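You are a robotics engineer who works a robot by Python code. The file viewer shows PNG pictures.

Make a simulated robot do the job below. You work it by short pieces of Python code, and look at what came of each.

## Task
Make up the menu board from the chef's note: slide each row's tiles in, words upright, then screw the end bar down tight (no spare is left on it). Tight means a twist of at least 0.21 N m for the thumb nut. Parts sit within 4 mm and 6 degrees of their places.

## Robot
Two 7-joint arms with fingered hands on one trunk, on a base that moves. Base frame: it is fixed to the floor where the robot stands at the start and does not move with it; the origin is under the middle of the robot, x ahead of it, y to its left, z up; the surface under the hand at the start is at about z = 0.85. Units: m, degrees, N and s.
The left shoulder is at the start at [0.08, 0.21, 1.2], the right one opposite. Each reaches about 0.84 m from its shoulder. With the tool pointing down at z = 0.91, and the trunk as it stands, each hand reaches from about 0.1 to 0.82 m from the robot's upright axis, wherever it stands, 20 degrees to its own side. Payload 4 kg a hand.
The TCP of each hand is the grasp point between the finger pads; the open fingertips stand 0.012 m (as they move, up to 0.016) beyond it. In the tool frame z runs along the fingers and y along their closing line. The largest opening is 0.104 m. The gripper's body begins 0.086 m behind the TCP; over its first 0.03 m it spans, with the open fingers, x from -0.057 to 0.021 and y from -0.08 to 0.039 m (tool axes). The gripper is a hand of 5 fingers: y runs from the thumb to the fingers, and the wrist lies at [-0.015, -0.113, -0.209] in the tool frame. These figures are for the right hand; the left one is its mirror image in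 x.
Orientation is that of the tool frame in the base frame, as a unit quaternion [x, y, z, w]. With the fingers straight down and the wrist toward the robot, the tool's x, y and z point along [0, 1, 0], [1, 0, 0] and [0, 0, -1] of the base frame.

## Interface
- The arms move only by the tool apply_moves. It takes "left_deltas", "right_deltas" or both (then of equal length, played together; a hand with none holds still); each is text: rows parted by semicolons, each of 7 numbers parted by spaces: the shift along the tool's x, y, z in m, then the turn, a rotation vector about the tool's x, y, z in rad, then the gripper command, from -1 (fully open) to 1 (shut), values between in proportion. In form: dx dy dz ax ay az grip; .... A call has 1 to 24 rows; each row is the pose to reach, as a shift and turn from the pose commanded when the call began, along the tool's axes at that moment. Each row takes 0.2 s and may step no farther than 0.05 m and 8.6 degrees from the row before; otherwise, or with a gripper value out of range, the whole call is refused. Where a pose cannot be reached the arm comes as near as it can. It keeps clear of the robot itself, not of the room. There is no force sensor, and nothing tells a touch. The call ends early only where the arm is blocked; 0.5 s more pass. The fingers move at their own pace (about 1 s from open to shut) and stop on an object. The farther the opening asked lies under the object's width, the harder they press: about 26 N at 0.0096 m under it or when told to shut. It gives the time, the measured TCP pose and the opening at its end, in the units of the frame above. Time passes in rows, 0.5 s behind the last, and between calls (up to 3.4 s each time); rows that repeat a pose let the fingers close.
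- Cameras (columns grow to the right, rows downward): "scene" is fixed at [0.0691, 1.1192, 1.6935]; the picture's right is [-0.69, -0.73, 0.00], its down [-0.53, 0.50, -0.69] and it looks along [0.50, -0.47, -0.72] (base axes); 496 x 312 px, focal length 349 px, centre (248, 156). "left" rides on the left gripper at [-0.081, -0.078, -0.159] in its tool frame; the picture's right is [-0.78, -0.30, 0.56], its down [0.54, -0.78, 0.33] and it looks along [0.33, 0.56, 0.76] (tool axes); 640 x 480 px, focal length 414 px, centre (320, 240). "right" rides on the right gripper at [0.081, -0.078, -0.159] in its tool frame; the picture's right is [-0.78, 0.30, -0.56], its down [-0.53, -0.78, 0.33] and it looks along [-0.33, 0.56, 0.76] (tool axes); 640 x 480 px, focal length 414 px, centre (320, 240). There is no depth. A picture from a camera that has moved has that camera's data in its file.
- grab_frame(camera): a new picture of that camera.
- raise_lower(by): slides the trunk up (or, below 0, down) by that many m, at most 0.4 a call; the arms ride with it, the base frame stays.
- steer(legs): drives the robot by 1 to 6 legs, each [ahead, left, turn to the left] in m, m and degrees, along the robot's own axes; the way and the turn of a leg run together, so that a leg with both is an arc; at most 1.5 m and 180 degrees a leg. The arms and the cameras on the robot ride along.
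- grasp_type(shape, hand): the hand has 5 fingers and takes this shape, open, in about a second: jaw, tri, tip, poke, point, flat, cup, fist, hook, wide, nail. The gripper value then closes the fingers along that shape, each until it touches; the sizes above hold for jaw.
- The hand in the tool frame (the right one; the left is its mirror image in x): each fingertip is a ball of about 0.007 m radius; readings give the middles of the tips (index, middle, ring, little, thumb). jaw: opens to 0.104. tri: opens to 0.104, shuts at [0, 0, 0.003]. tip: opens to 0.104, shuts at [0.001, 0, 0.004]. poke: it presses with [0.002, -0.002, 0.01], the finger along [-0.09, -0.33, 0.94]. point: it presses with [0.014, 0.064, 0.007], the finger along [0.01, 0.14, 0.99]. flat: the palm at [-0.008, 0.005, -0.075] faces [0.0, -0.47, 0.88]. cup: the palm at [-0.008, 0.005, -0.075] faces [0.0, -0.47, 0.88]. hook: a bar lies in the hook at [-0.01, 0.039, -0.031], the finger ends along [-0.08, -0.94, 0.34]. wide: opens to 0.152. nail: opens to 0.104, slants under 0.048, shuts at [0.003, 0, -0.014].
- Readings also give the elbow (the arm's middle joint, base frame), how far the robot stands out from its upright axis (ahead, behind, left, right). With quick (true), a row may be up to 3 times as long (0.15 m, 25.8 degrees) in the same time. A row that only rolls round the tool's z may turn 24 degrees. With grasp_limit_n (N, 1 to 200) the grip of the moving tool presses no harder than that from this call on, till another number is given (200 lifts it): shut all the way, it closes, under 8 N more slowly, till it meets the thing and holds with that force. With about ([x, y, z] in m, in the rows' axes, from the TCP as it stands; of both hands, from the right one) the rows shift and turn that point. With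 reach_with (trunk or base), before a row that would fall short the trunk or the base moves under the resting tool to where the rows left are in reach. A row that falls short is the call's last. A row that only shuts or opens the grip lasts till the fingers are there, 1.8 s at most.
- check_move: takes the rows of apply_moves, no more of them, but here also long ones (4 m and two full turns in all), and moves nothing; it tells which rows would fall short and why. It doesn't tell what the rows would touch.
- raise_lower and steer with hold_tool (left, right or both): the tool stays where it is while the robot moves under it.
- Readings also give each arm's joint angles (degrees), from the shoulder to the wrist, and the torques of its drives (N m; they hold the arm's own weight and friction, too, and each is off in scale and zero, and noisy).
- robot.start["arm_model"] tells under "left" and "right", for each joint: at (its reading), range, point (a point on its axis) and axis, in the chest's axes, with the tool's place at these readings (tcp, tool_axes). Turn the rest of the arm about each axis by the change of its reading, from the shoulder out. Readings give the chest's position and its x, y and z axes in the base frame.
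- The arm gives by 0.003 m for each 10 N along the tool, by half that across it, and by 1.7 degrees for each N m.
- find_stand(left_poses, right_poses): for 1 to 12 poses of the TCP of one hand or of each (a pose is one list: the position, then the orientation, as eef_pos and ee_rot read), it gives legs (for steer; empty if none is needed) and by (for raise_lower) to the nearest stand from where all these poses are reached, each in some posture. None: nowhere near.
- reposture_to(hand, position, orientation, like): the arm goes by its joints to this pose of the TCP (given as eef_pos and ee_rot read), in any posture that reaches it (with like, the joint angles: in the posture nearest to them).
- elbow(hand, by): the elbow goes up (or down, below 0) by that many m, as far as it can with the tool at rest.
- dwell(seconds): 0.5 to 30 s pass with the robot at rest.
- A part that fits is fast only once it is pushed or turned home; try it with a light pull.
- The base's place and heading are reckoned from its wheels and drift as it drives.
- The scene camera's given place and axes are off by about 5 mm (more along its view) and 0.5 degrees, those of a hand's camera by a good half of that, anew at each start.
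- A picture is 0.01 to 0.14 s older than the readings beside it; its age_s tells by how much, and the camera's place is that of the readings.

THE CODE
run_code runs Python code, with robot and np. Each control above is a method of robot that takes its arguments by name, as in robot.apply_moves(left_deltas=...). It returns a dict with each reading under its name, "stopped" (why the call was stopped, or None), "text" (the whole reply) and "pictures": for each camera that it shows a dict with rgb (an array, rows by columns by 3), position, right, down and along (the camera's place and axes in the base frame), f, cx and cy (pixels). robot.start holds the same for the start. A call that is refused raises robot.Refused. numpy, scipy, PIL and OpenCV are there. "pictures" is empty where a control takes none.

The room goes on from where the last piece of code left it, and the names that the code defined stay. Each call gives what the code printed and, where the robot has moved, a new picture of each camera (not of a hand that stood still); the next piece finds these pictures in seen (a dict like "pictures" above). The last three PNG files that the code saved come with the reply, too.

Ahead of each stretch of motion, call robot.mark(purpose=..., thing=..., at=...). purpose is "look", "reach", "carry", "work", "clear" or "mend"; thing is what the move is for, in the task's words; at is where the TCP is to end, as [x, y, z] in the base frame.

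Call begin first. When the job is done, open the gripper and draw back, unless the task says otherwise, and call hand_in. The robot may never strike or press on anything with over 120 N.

Request:
begin()

```text
The code runs in /workdir/runs/start0.
time: 0.0
left_eef_pos: [0.3809, 0.429, 1.0993]
left_ee_rot: [0.708, 0.707, -0.001, 0.0]
left_opening: 0.1036
left_shape: jaw
left_fingertips: [[-0.0059, 0.0572, 0.0028], [0.0109, 0.0595, 0.0034], [0.0275, 0.0609, 0.0006], [0.0438, 0.0571, -0.0195], [0.0001, -0.0587, 0.0025]]
left_joint angles: [75.8, 61.2, -28.1, 108.7, 63.8, -115.4, -0.6]
left_joint torques: [0.14, 11.18, 3.79, -0.21, 0.03, 1.15, -0.07]
left_elbow: [0.1348, 0.4568, 1.0396]
right_eef_pos: [0.546, 0.0055, 1.094]
right_ee_rot: [0.707, 0.707, -0.001, 0.0]
right_opening: 0.1038
right_shape: jaw
right_fingertips: [[0.0055, 0.0575, 0.0027], [-0.0108, 0.0592, 0.0041], [-0.0277, 0.0596, -0.0001], [-0.0427, 0.0569, -0.019], [0.0002, -0.0595, 0.0024]]
right_joint angles: [-32.4, 62.1, 4.2, 85.0, -22.6, -111.6, 14.3]
right_joint torques: [-2.2, 12.21, -3.05, 2.71, -0.15, 0.65, 0.15]
right_elbow: [0.2956, -0.0728, 1.0395]
trunk travel left (down, up): [-0.575, 0.265]
robot x, y, heading: [-0.0003, -0.0002, -0.1]
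stands out: [0.622, 0.27, 0.53, 0.297]
chest position: [0.0034, 0.0017, 1.2009]
chest axes: [[1.0, 0.0, -0.0023], [0.0, 1.0, -0.0017], [0.0023, 0.0017, 1.0]]
at 0 s; pictures: scene, right, left
```

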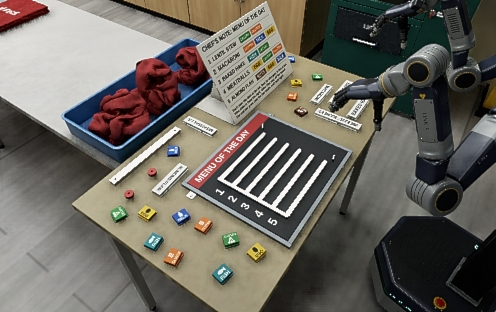

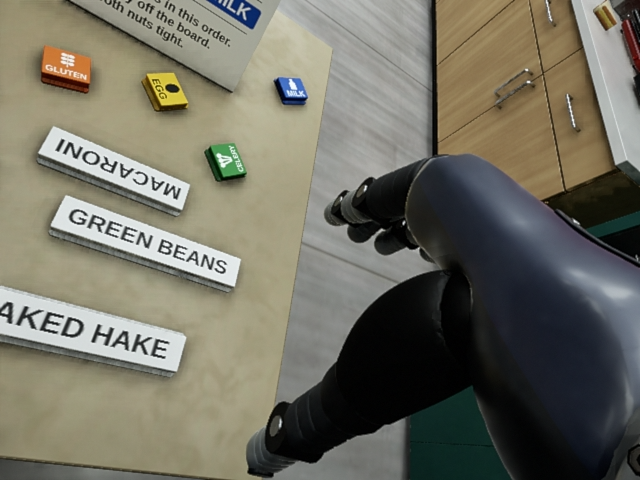

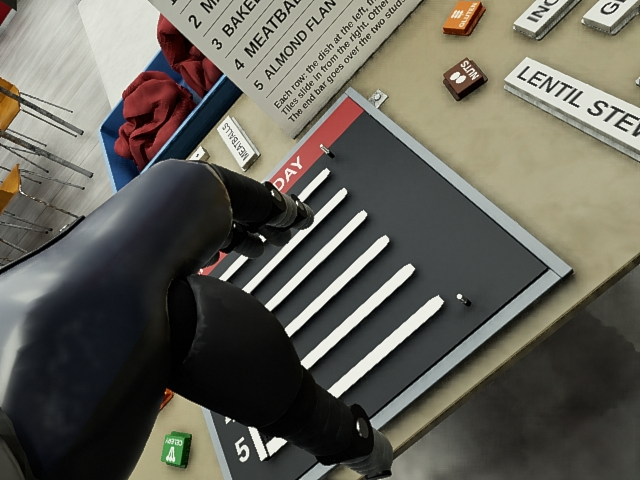

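```python
import numpy as np, cv2, json
from PIL import Image
print(robot.start.keys())
for k,v in robot.start.items():
    if k not in ('pictures','text'): print(k, v)
P=robot.start['pictures']
for k,v in P.items():
    print(k,{a:b for a,b in v.items() if a!='rgb'})
def save(img,name,s=1,crop=None):
    if crop is not None:
        img=img[crop[1]:crop[3],crop[0]:crop[2]]
    im=Image.fromarray(img)
    im=im.resize((int(im.width*s),int(im.height*s)),Image.LANCZOS)
    im.save(name)
save(P['scene']['rgb'],'scene.png',3)
save(P['scene']['rgb'],'note.png',8,(190,0,310,130))
save(P['left']['rgb'],'left.png',2)
import os; print(os.getcwd()); print([m for m in dir(robot) if not m.startswith('_')])
```

```text
dict_keys(['stopped', 'text', 'time', 'left_eef_pos', 'left_ee_rot', 'left_opening', 'left_shape', 'left_fingertips', 'left_joint angles', 'left_joint torques', 'left_elbow', 'right_eef_pos', 'right_ee_rot', 'right_opening', 'right_shape', 'right_fingertips', 'right_joint angles', 'right_joint torques', 'right_elbow', 'trunk travel left (down, up)', 'robot x, y, heading', 'stands out', 'chest position', 'chest axes', 'pictures', 'arm_model'])
stopped None
time 0.0
left_eef_pos [0.3809, 0.429, 1.0993]
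left_ee_rot [0.708, 0.707, -0.001, 0.0]
left_opening 0.1036
left_shape jaw
left_fingertips [[-0.0059, 0.0572, 0.0028], [0.0109, 0.0595, 0.0034], [0.0275, 0.0609, 0.0006], [0.0438, 0.0571, -0.0195], [0.0001, -0.0587, 0.0025]]
left_joint angles [75.8, 61.2, -28.1, 108.7, 63.8, -115.4, -0.6]
left_joint torques [0.14, 11.18, 3.79, -0.21, 0.03, 1.15, -0.07]
left_elbow [0.1348, 0.4568, 1.0396]
right_eef_pos [0.546, 0.0055, 1.094]
right_ee_rot [0.707, 0.707, -0.001, 0.0]
right_opening 0.1038
right_shape jaw
right_fingertips [[0.0055, 0.0575, 0.0027], [-0.0108, 0.0592, 0.0041], [-0.0277, 0.0596, -0.0001], [-0.0427, 0.0569, -0.019], [0.0002, -0.0595, 0.0024]]
right_joint angles [-32.4, 62.1, 4.2, 85.0, -22.6, -111.6, 14.3]
right_joint torques [-2.2, 12.21, -3.05, 2.71, -0.15, 0.65, 0.15]
right_elbow [0.2956, -0.0728, 1.0395]
trunk travel left (down, up) [-0.575, 0.265]
robot x, y, heading [-0.0003, -0.0002, -0.1]
stands out [0.622, 0.27, 0.53, 0.297]
chest position [0.0034, 0.0017, 1.2009]
chest axes [[1.0, 0.0, -0.0023], [0.0, 1.0, -0.0017], [0.0023, 0.0017, 1.0]]
arm_model {'left': {'at': [75.82, 61.16, -28.13, 108.72, 63.84, -115.37, -0.59], 'range': [[-107.0, 107.0], [-66.0, 124.0], [-147.0, 147.0], [2.0, 147.0], [-164.0, 164.0], [-115.0, 115.0], [-172.0, 172.0]], 'point': [[0.077, 0.2079, 0.0706], [0.0772, 0.208, 0.0006], [0.0966, 0.2845, -0.0426], [0.1307, 0.4571, -0.159], [0.1673, 0.4398, -0.0697], [0.2612, 0.4413, 0.1114], [0.3036, 0.4414, 0.0556]], 'axis': [[-0.0023, -0.0017, 1.0], [0.9695, -0.2449, 0.0019], [-0.2157, -0.85, 0.4805], [0.8003, -0.4358, -0.4118], [-0.4607, -0.0072, -0.8875], [0.0082, -1.0, 0.0039], [-0.6046, -0.0019, 0.7965]], 'slides': [False, False, False, False, False, False, False], 'tcp': [0.3754, 0.4268, -0.0975], 'tool_axes': [[0.0, 1.0, 0.0024], [1.0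, 0.0, 0.0035], [0.0035, 0.0024, -1.0]]}, 'right': {'at': [-32.45, 62.1, 4.21, 84.97, -22.58, -111.61, 14.27], 'range': [[-107.0, 107.0], [-66.0, 124.0], [-147.0, 147.0], [2.0, 147.0], [-164.0, 164.0], [-115.0, 115.0], [-172.0, 172.0]], 'point': [[0.077, -0.2121, 0.0699], [0.0772, -0.212, -0.0001], [0.1444, -0.1693, -0.042], [0.2926, -0.0732, -0.1573], [0.326, -0.0605, -0.066], [0.427, -0.014, 0.105], [0.4693, -0.0139, 0.0493]], 'axis': [[0.0023, 0.0017, -1.0], [0.5366, -0.8439, -0.0002], [0.7469, 0.475, -0.4653], [0.5063, -0.8599, -0.0651], [0.4949, 0.2279, 0.8385], [0.1963, -0.9694, 0.1477], [0.6047, 0.0011, -0.7964]], 'slides': [False, False, False, False, False, False, False], 'tcp': [0.5412, 0.0013, -0.1037], 'tool_axes': [[0.0, 1.0, 0.0014], [1.0, 0.0, 0.0036], [0.0036, 0.0014, -1.0]]}}
scene {'position': array([0.0691, 1.1192, 1.6935]), 'right': array([-0.6854, -0.7282,  0.    ]), 'down': array([-0.5276,  0.4966, -0.6893]), 'along': array([ 0.5019, -0.4724, -0.7245]), 'f': 348.6, 'cx': 248.0, 'cy': 156.0, 'age_s': 0.095}
right {'position': array([0.467 , 0.085 , 1.2548]), 'right': array([ 0.2958, -0.7756,  0.5576]), 'down': array([-0.7774, -0.5347, -0.3313]), 'along': array([ 0.5551, -0.3356, -0.7611]), 'f': 414.0, 'cx': 320.0, 'cy': 240.0, 'age_s': 0.033}
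left {'position': array([0.3034, 0.3487, 1.2576]), 'right': array([-0.297 , -0.7757, -0.5568]), 'down': array([-0.7768,  0.5355, -0.3316]), 'along': array([ 0.5553,  0.3341, -0.7616]), 'f': 414.0, 'cx': 320.0, 'cy': 240.0, 'age_s': 0.04}
/workdir/runs/start0
['Refused', 'start']
at 0 s; pictures: scene.png, note.png, left.png
```

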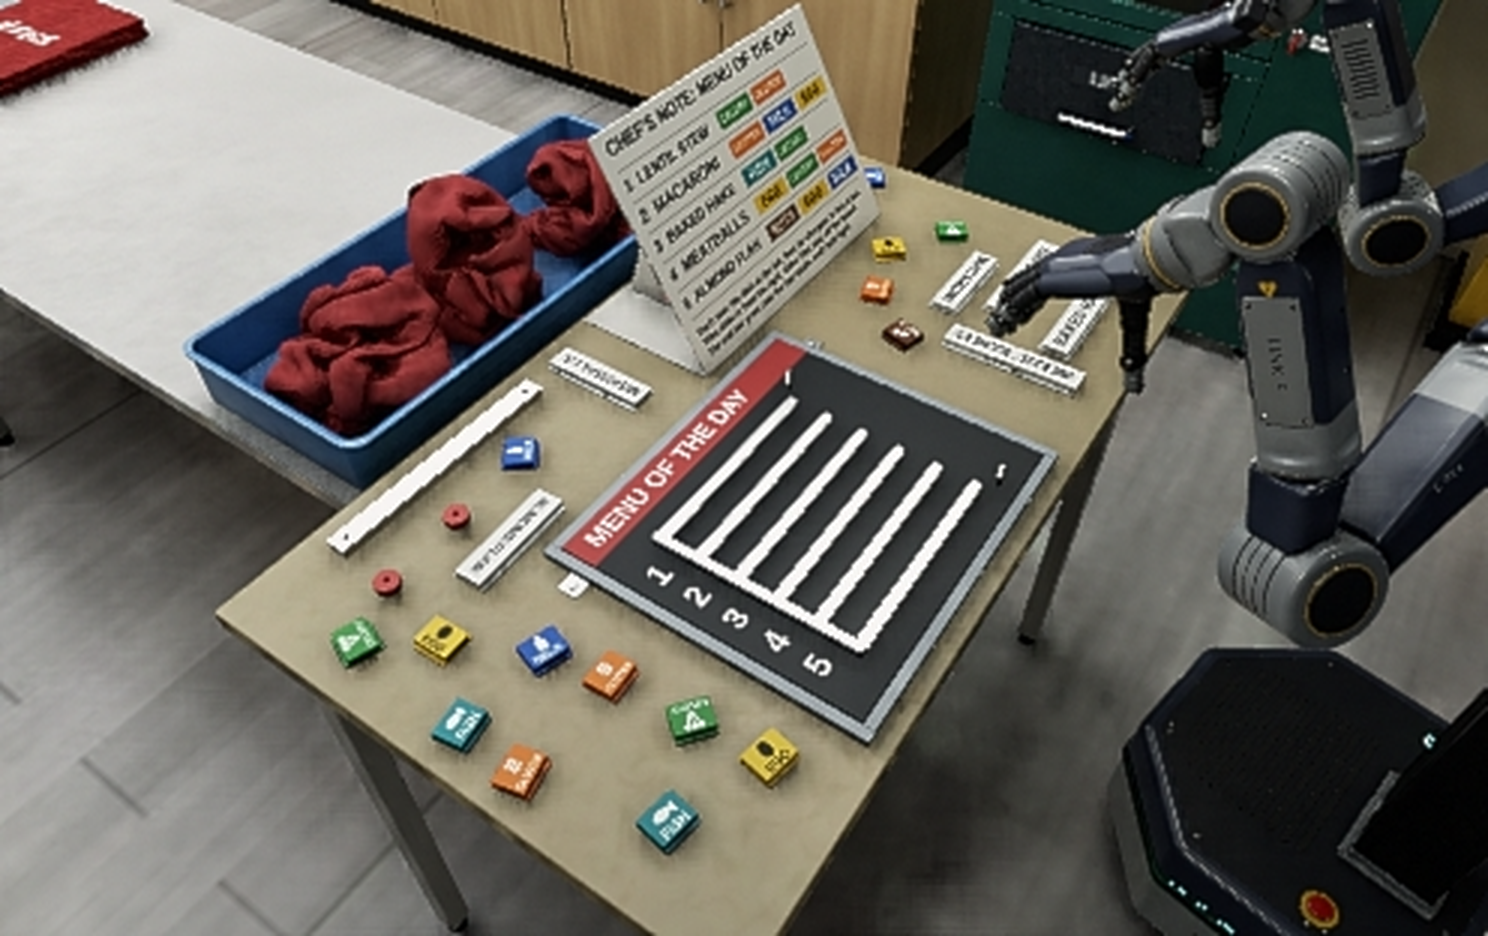

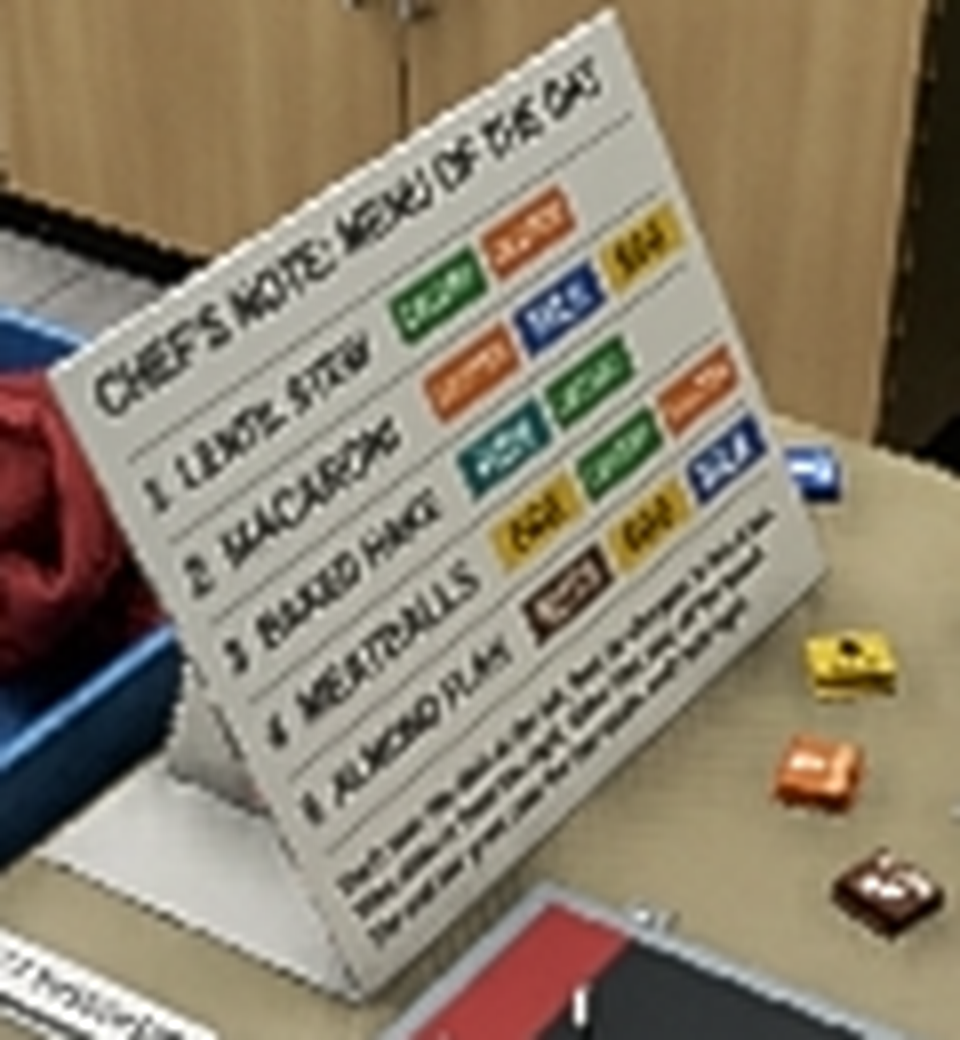

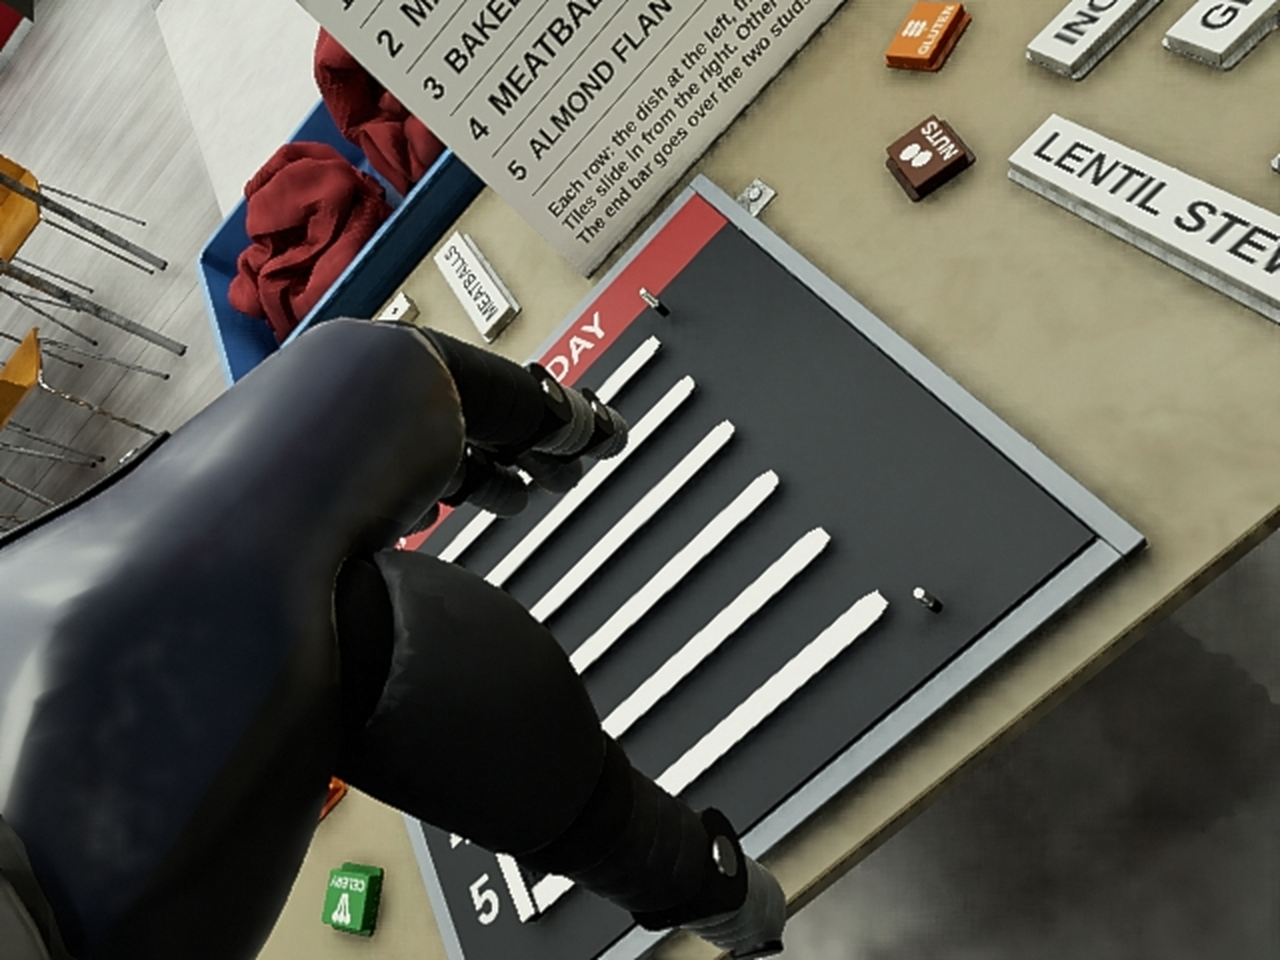

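```python
from scipy.spatial.transform import Rotation as Rot
def proj(c,p):
    p=np.asarray(p,float); d=p-c['position']
    z=d@c['along']
    return np.stack([c['cx']+c['f']*(d@c['right'])/z, c['cy']+c['f']*(d@c['down'])/z],-1)
def ray(c,u,v):
    d=c['along']+(u-c['cx'])/c['f']*c['right']+(v-c['cy'])/c['f']*c['down']
    return d/np.linalg.norm(d)
def onz(c,u,v,z):
    d=ray(c,u,v); t=(z-c['position'][2])/d[2]
    return c['position']+t*d
def tri(obs):
    A=np.zeros((3,3));b=np.zeros(3)
    for c,u,v in obs:
        d=ray(c,u,v); M=np.eye(3)-np.outer(d,d); A+=M; b+=M@c['position']
    p=np.linalg.solve(A,b)
    return p,[np.round(proj(c,p)-[u,v],1) for c,u,v in obs]
def topview(c,z,xr,yr,res=0.001,grid=0.05,name=None):
    # picture: up = +x, left=+y
    xs=np.arange(xr[1],xr[0],-res); ys=np.arange(yr[1],yr[0],-res)
    X,Y=np.meshgrid(xs,ys,indexing='ij')
    p=np.stack([X,Y,np.full_like(X,z)],-1)
    uv=proj(c,p)-0.5
    bad=((p-c['position'])@c['along'])<0.01
    uv[bad]=-100
    im=cv2.remap(c['rgb'],uv[...,0].astype(np.float32),uv[...,1].astype(np.float32),cv2.INTER_CUBIC)
    if grid:
        im=im.copy()
        for x in np.arange(np.ceil(xr[0]/grid)*grid,xr[1],grid):
            r=int(round((xr[1]-x)/res)); 
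            if r<im.shape[0]:
                im[r,::4]=(0,255,255); cv2.putText(im,f'{x:.3f}',(2,r-2),0,0.4,(255,0,255),1)
        for y in np.arange(np.ceil(yr[0]/grid)*grid,yr[1],grid):
            cc=int(round((yr[1]-y)/res)); 
            if cc<im.shape[1]:
                im[::4,cc]=(0,255,255); cv2.putText(im,f'{y:.3f}',(cc+2,12),0,0.4,(255,0,255),1)
    if name: Image.fromarray(im).save(name)
    return im
S0,L0,R0=P['scene'],P['left'],P['right']
topview(S0,0.86,(0.25,0.95),(-0.05,1.05),0.0008,name='t_s.png')
topview(L0,0.86,(0.25,0.95),(-0.05,1.05),0.0008,name='t_l.png')
topview(R0,0.86,(0.25,0.95),(-0.05,1.05),0.0008,name='t_r.png')
```

```text
at 0 s; pictures: t_s.png, t_l.png, t_r.png
```

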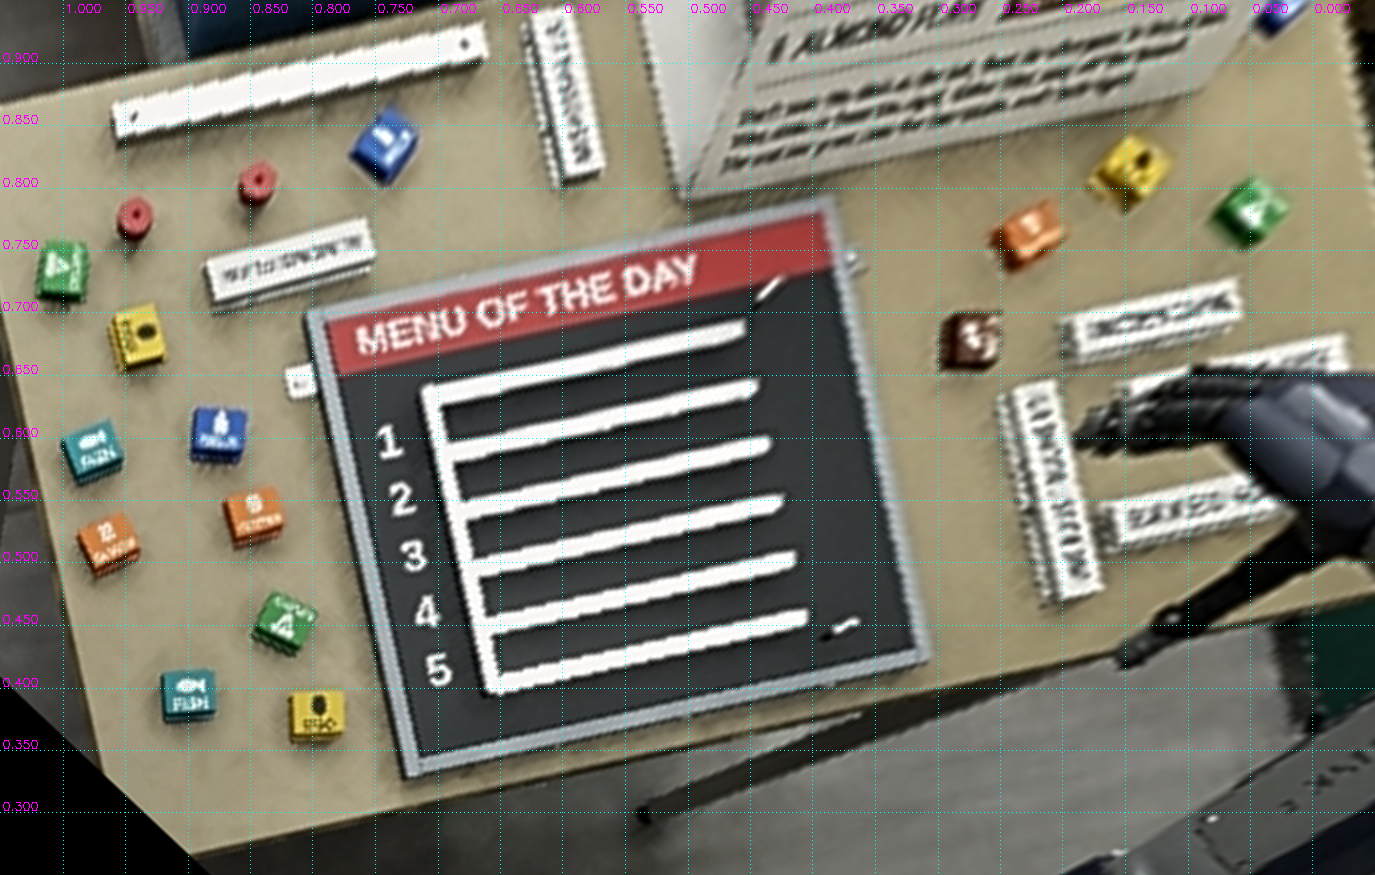

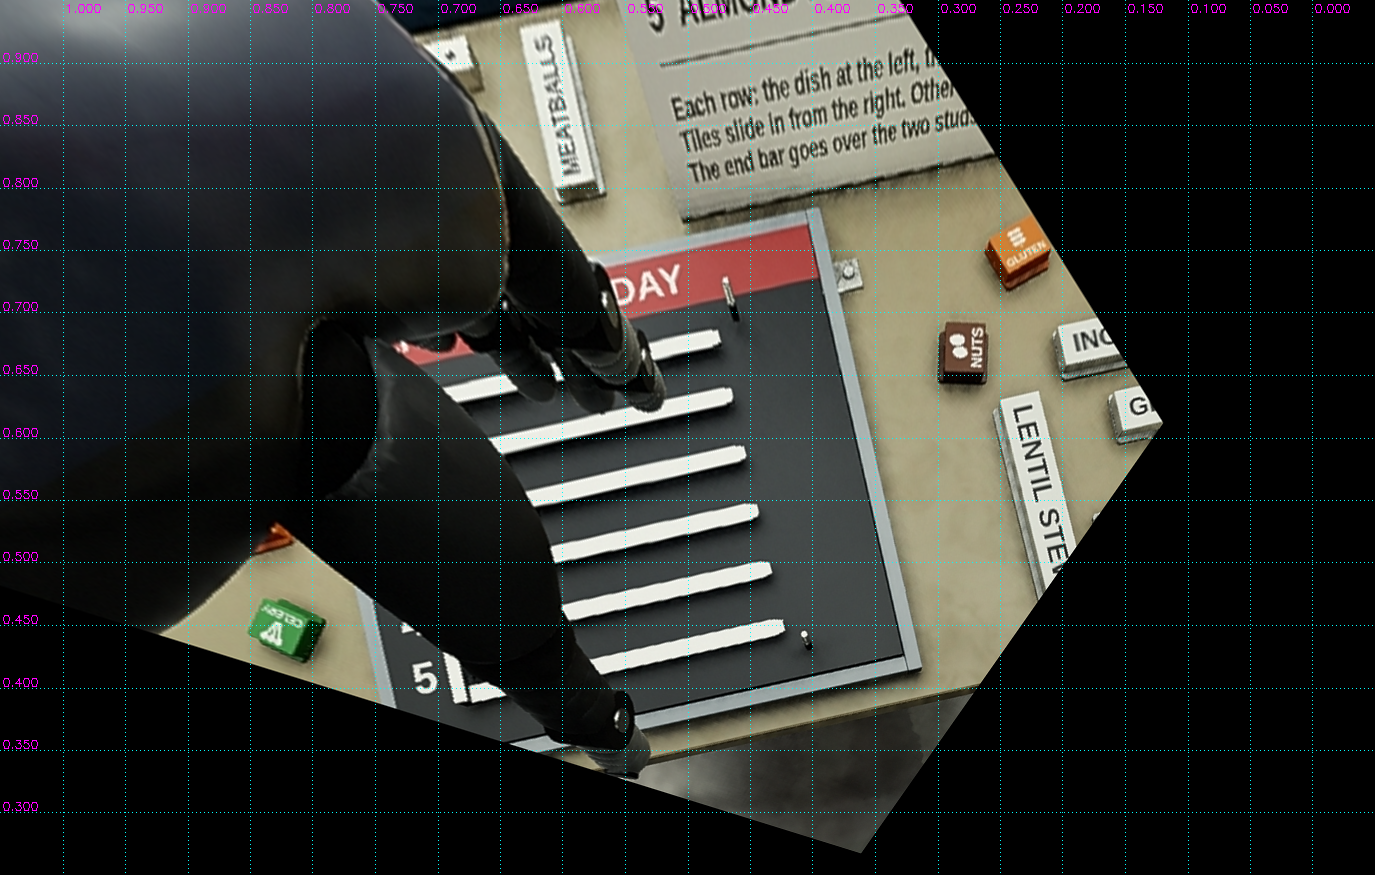

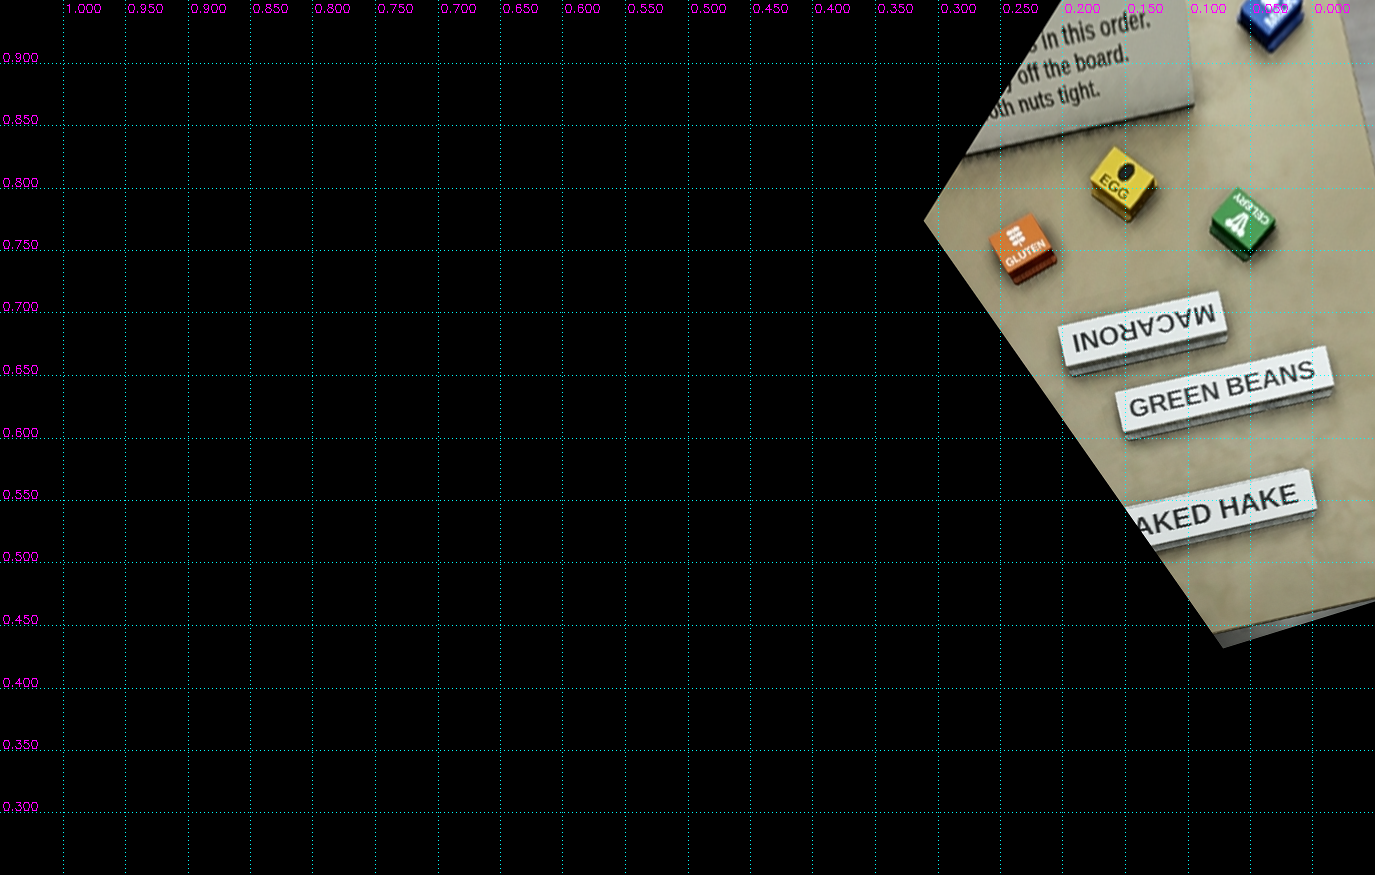

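```python
save(L0['rgb'],'a.png',6,(420,0,640,170))
save(L0['rgb'],'b.png',6,(290,130,500,330))
save(R0['rgb'],'c.png',4,(0,30,320,390))
```

```text
at 0 s; pictures: a.png, b.png, c.png
```

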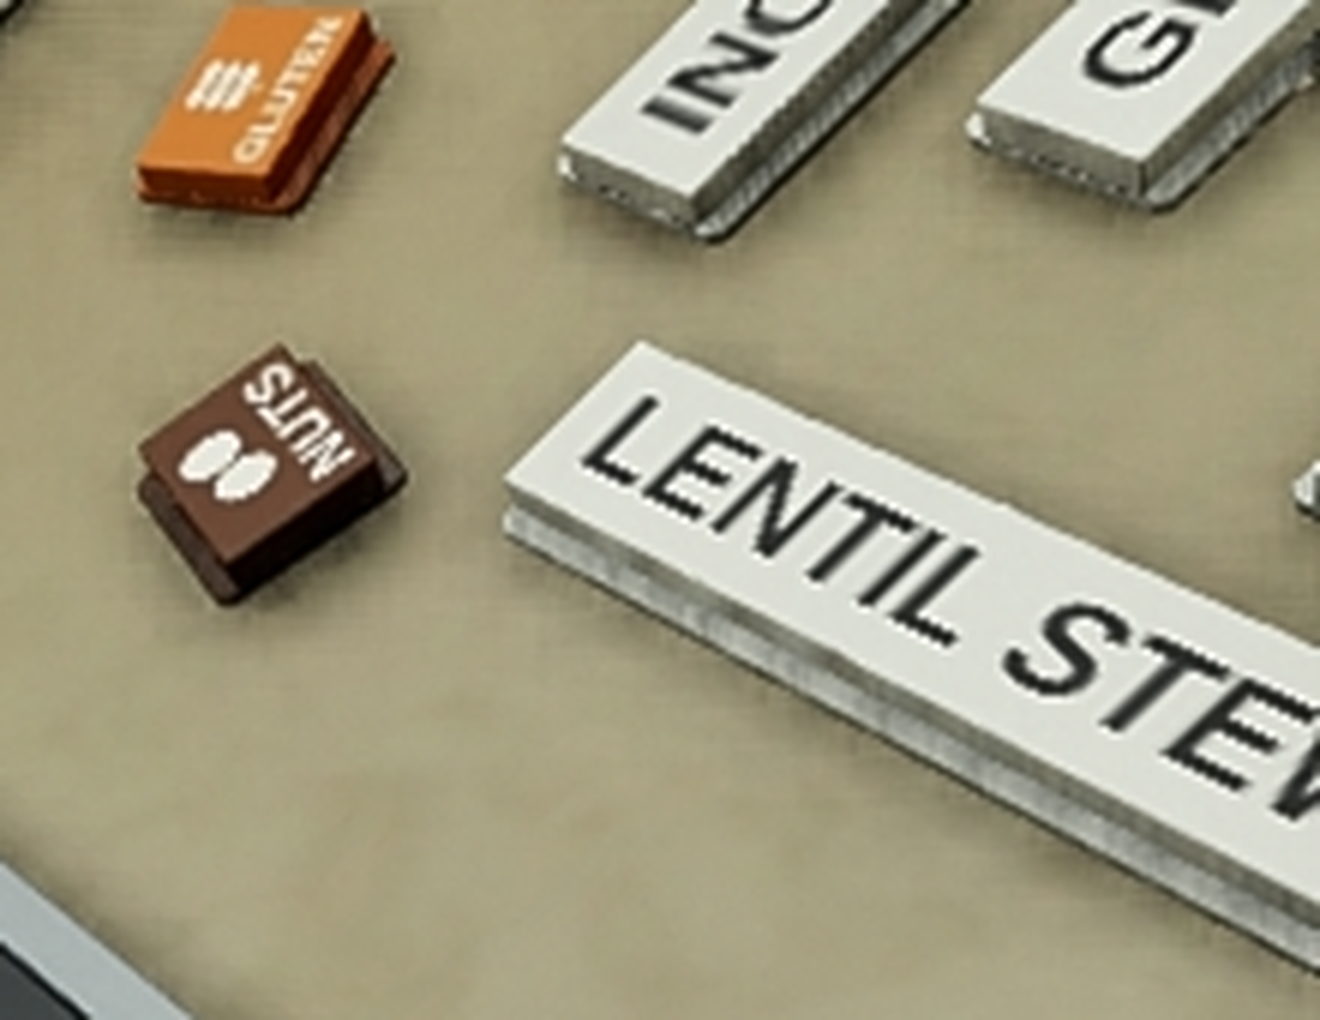

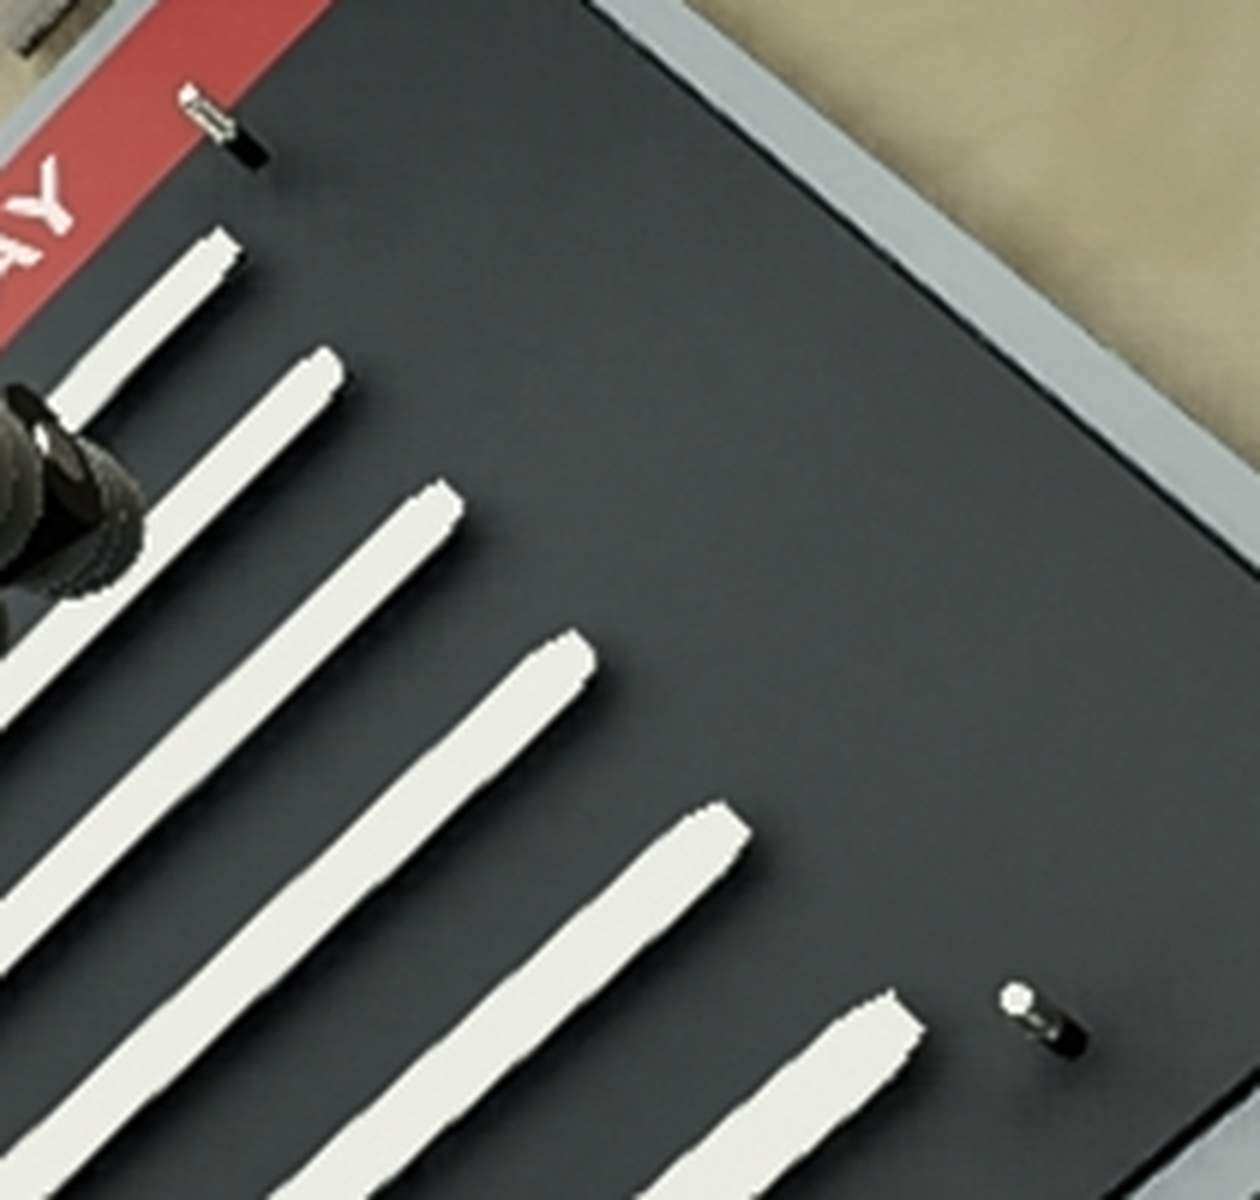

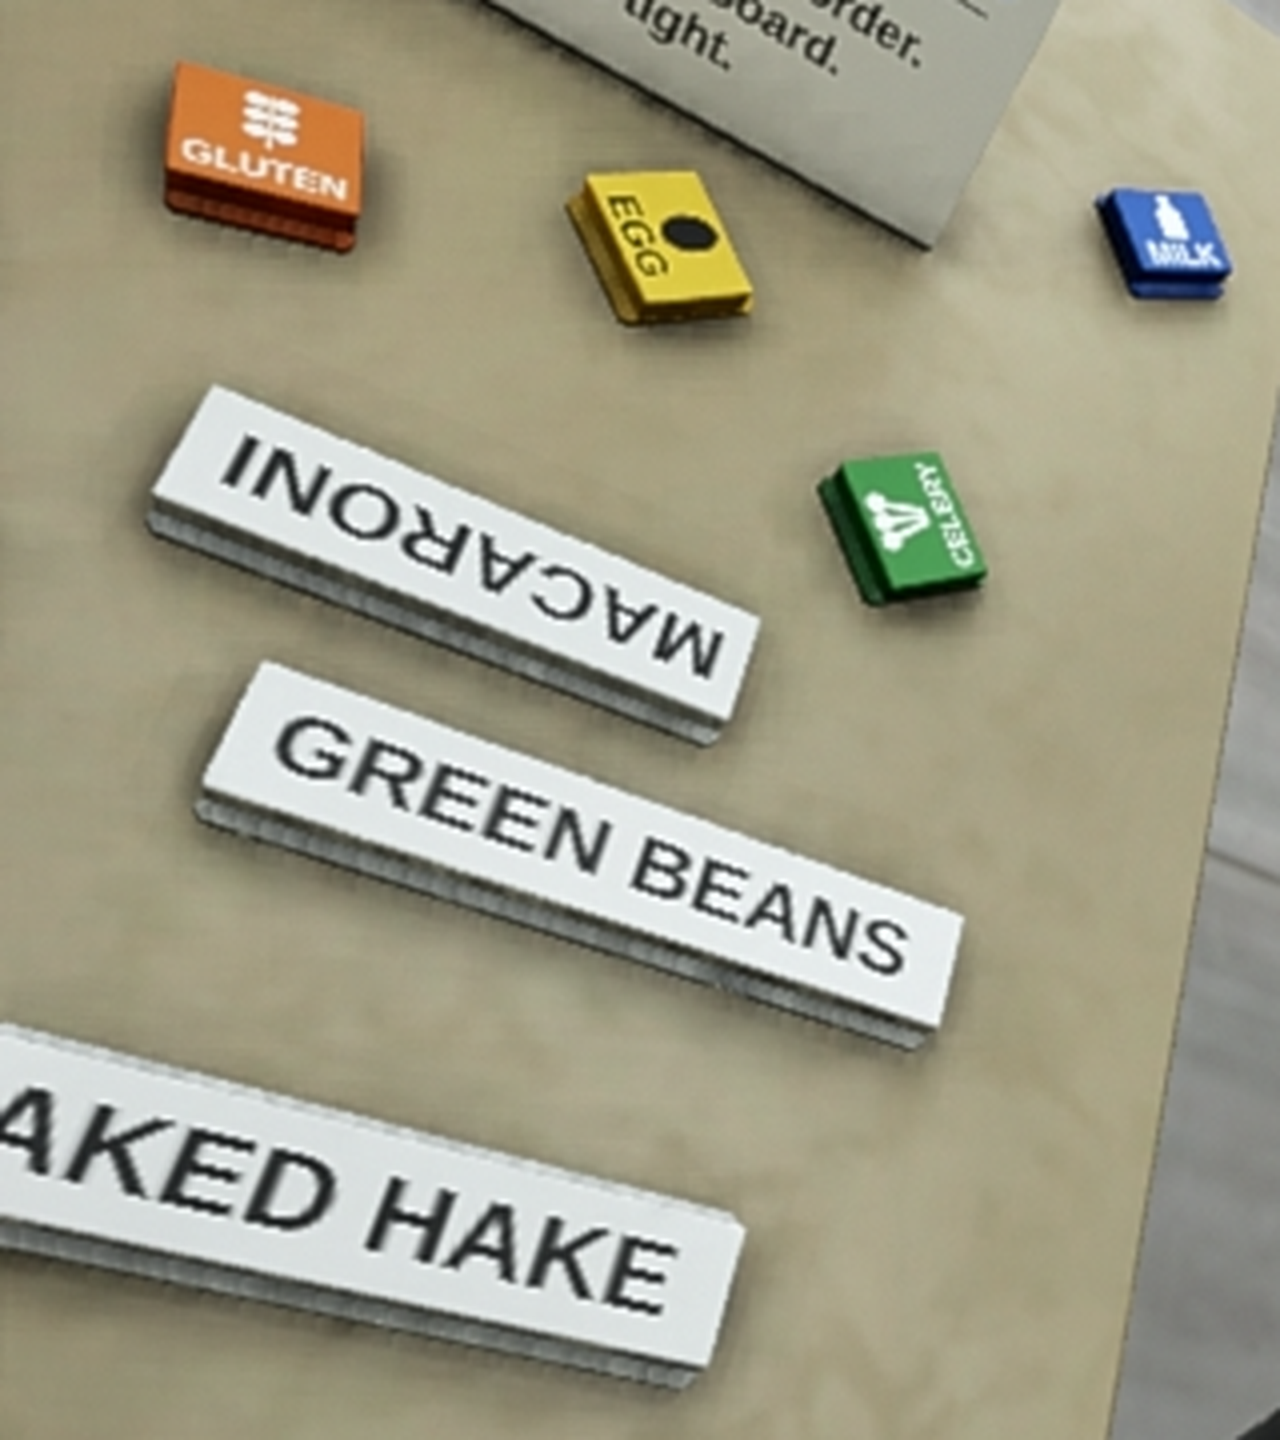

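```python
np.set_printoptions(precision=4,suppress=True,linewidth=160)
la=lambda u,v:(L0,420+u/6,v/6)
rc=lambda u,v:(R0,u/4,30+v/4)
lb=lambda u,v:(L0,290+u/6,130+v/6)
for n,a,b in [('glTL',la(135,165),rc(178,62)),('glBL',la(268,175),rc(165,168)),('glBR',la(368,12),rc(360,213)),('glTR',la(228,5),rc(365,112)),
 ('mac far',la(560,150),rc(214,385)),('mac near',la(692,200),rc(152,492)),('gb far',la(972,105),rc(262,660)),('gb near',la(1140,163),rc(203,782)),
 ('gb flange',la(1165,210),rc(197,820))]:
    print(n,*tri([a,b]))
for z in (0.862,):
    pts=[onz(*rc(*q),z) for q in [(214,385),(152,492),(728,720),(760,618)]]
    print(np.array(pts),[np.linalg.norm(pts[i]-pts[i-1]) for i in range(4)])
    pts=[onz(*rc(*q),z) for q in [(262,660),(203,782),(940,1027),(963,915)]]
    print(np.array(pts),[np.linalg.norm(pts[i]-pts[i-1]) for i in range(4)])
    pts=[onz(*rc(*q),z) for q in [(178,62),(165,168),(360,213),(365,112)]]
    print(np.array(pts),[np.linalg.norm(pts[i]-pts[i-1]) for i in range(4)])
save(S0['rgb'],'a.png',8,(170,100,360,260))
save(S0['rgb'],'b.png',8,(90,105,280,295))
```

```text
glTL [0.759  0.2593 0.8602] [array([-0.2, -0.1]), array([0. , 0.3])]
glBL [0.7303 0.2432 0.8613] [array([-0.3, -0.1]), array([0. , 0.4])]
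glBR [0.753  0.2092 0.8589] [array([-0.6, -0.3]), array([-0. ,  0.9])]
glTR [0.781  0.2254 0.8591] [array([-0.1, -0.1]), array([0. , 0.2])]
mac far [0.6898 0.2046 0.8578] [array([-0.3, -0.1]), array([0. , 0.4])]
mac near [0.6576 0.1975 0.8598] [array([-0., -0.]), array([0., 0.])]
gb far [0.6372 0.1592 0.859 ] [array([0.5, 0.2]), array([ 0.1, -0.5])]
gb near [0.606  0.1519 0.8594] [array([0.4, 0.1]), array([ 0.1, -0.4])]
gb flange [0.6021 0.15   0.8491] [array([1.1, 0.3]), array([ 0.1, -1.2])]
[[0.6877 0.2036 0.862 ]
 [0.6566 0.1969 0.862 ]
 [0.6853 0.0687 0.862 ]
 [0.7165 0.076  0.862 ]] [np.float64(0.13073144396891298), np.float64(0.031902215892422134), np.float64(0.13134015268757815), np.float64(0.03208960053636528)]
[[ 0.6354  0.1583  0.862 ]
 [ 0.6047  0.1512  0.862 ]
 [ 0.6419 -0.0169  0.862 ]
 [ 0.6731 -0.009   0.862 ]] [np.float64(0.17154896684913695), np.float64(0.0314587104718522), np.float64(0.17215979052449598), np.float64(0.03216012755900356)]
[[0.758  0.2587 0.862 ]
 [0.7302 0.2432 0.862 ]
 [0.7516 0.2087 0.862 ]
 [0.7789 0.2245 0.862 ]] [np.float64(0.04005097427385209), np.float64(0.03185059971959357), np.float64(0.0406335351569172), np.float64(0.03153878277007706)]
at 0 s; pictures: a.png, b.png
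```

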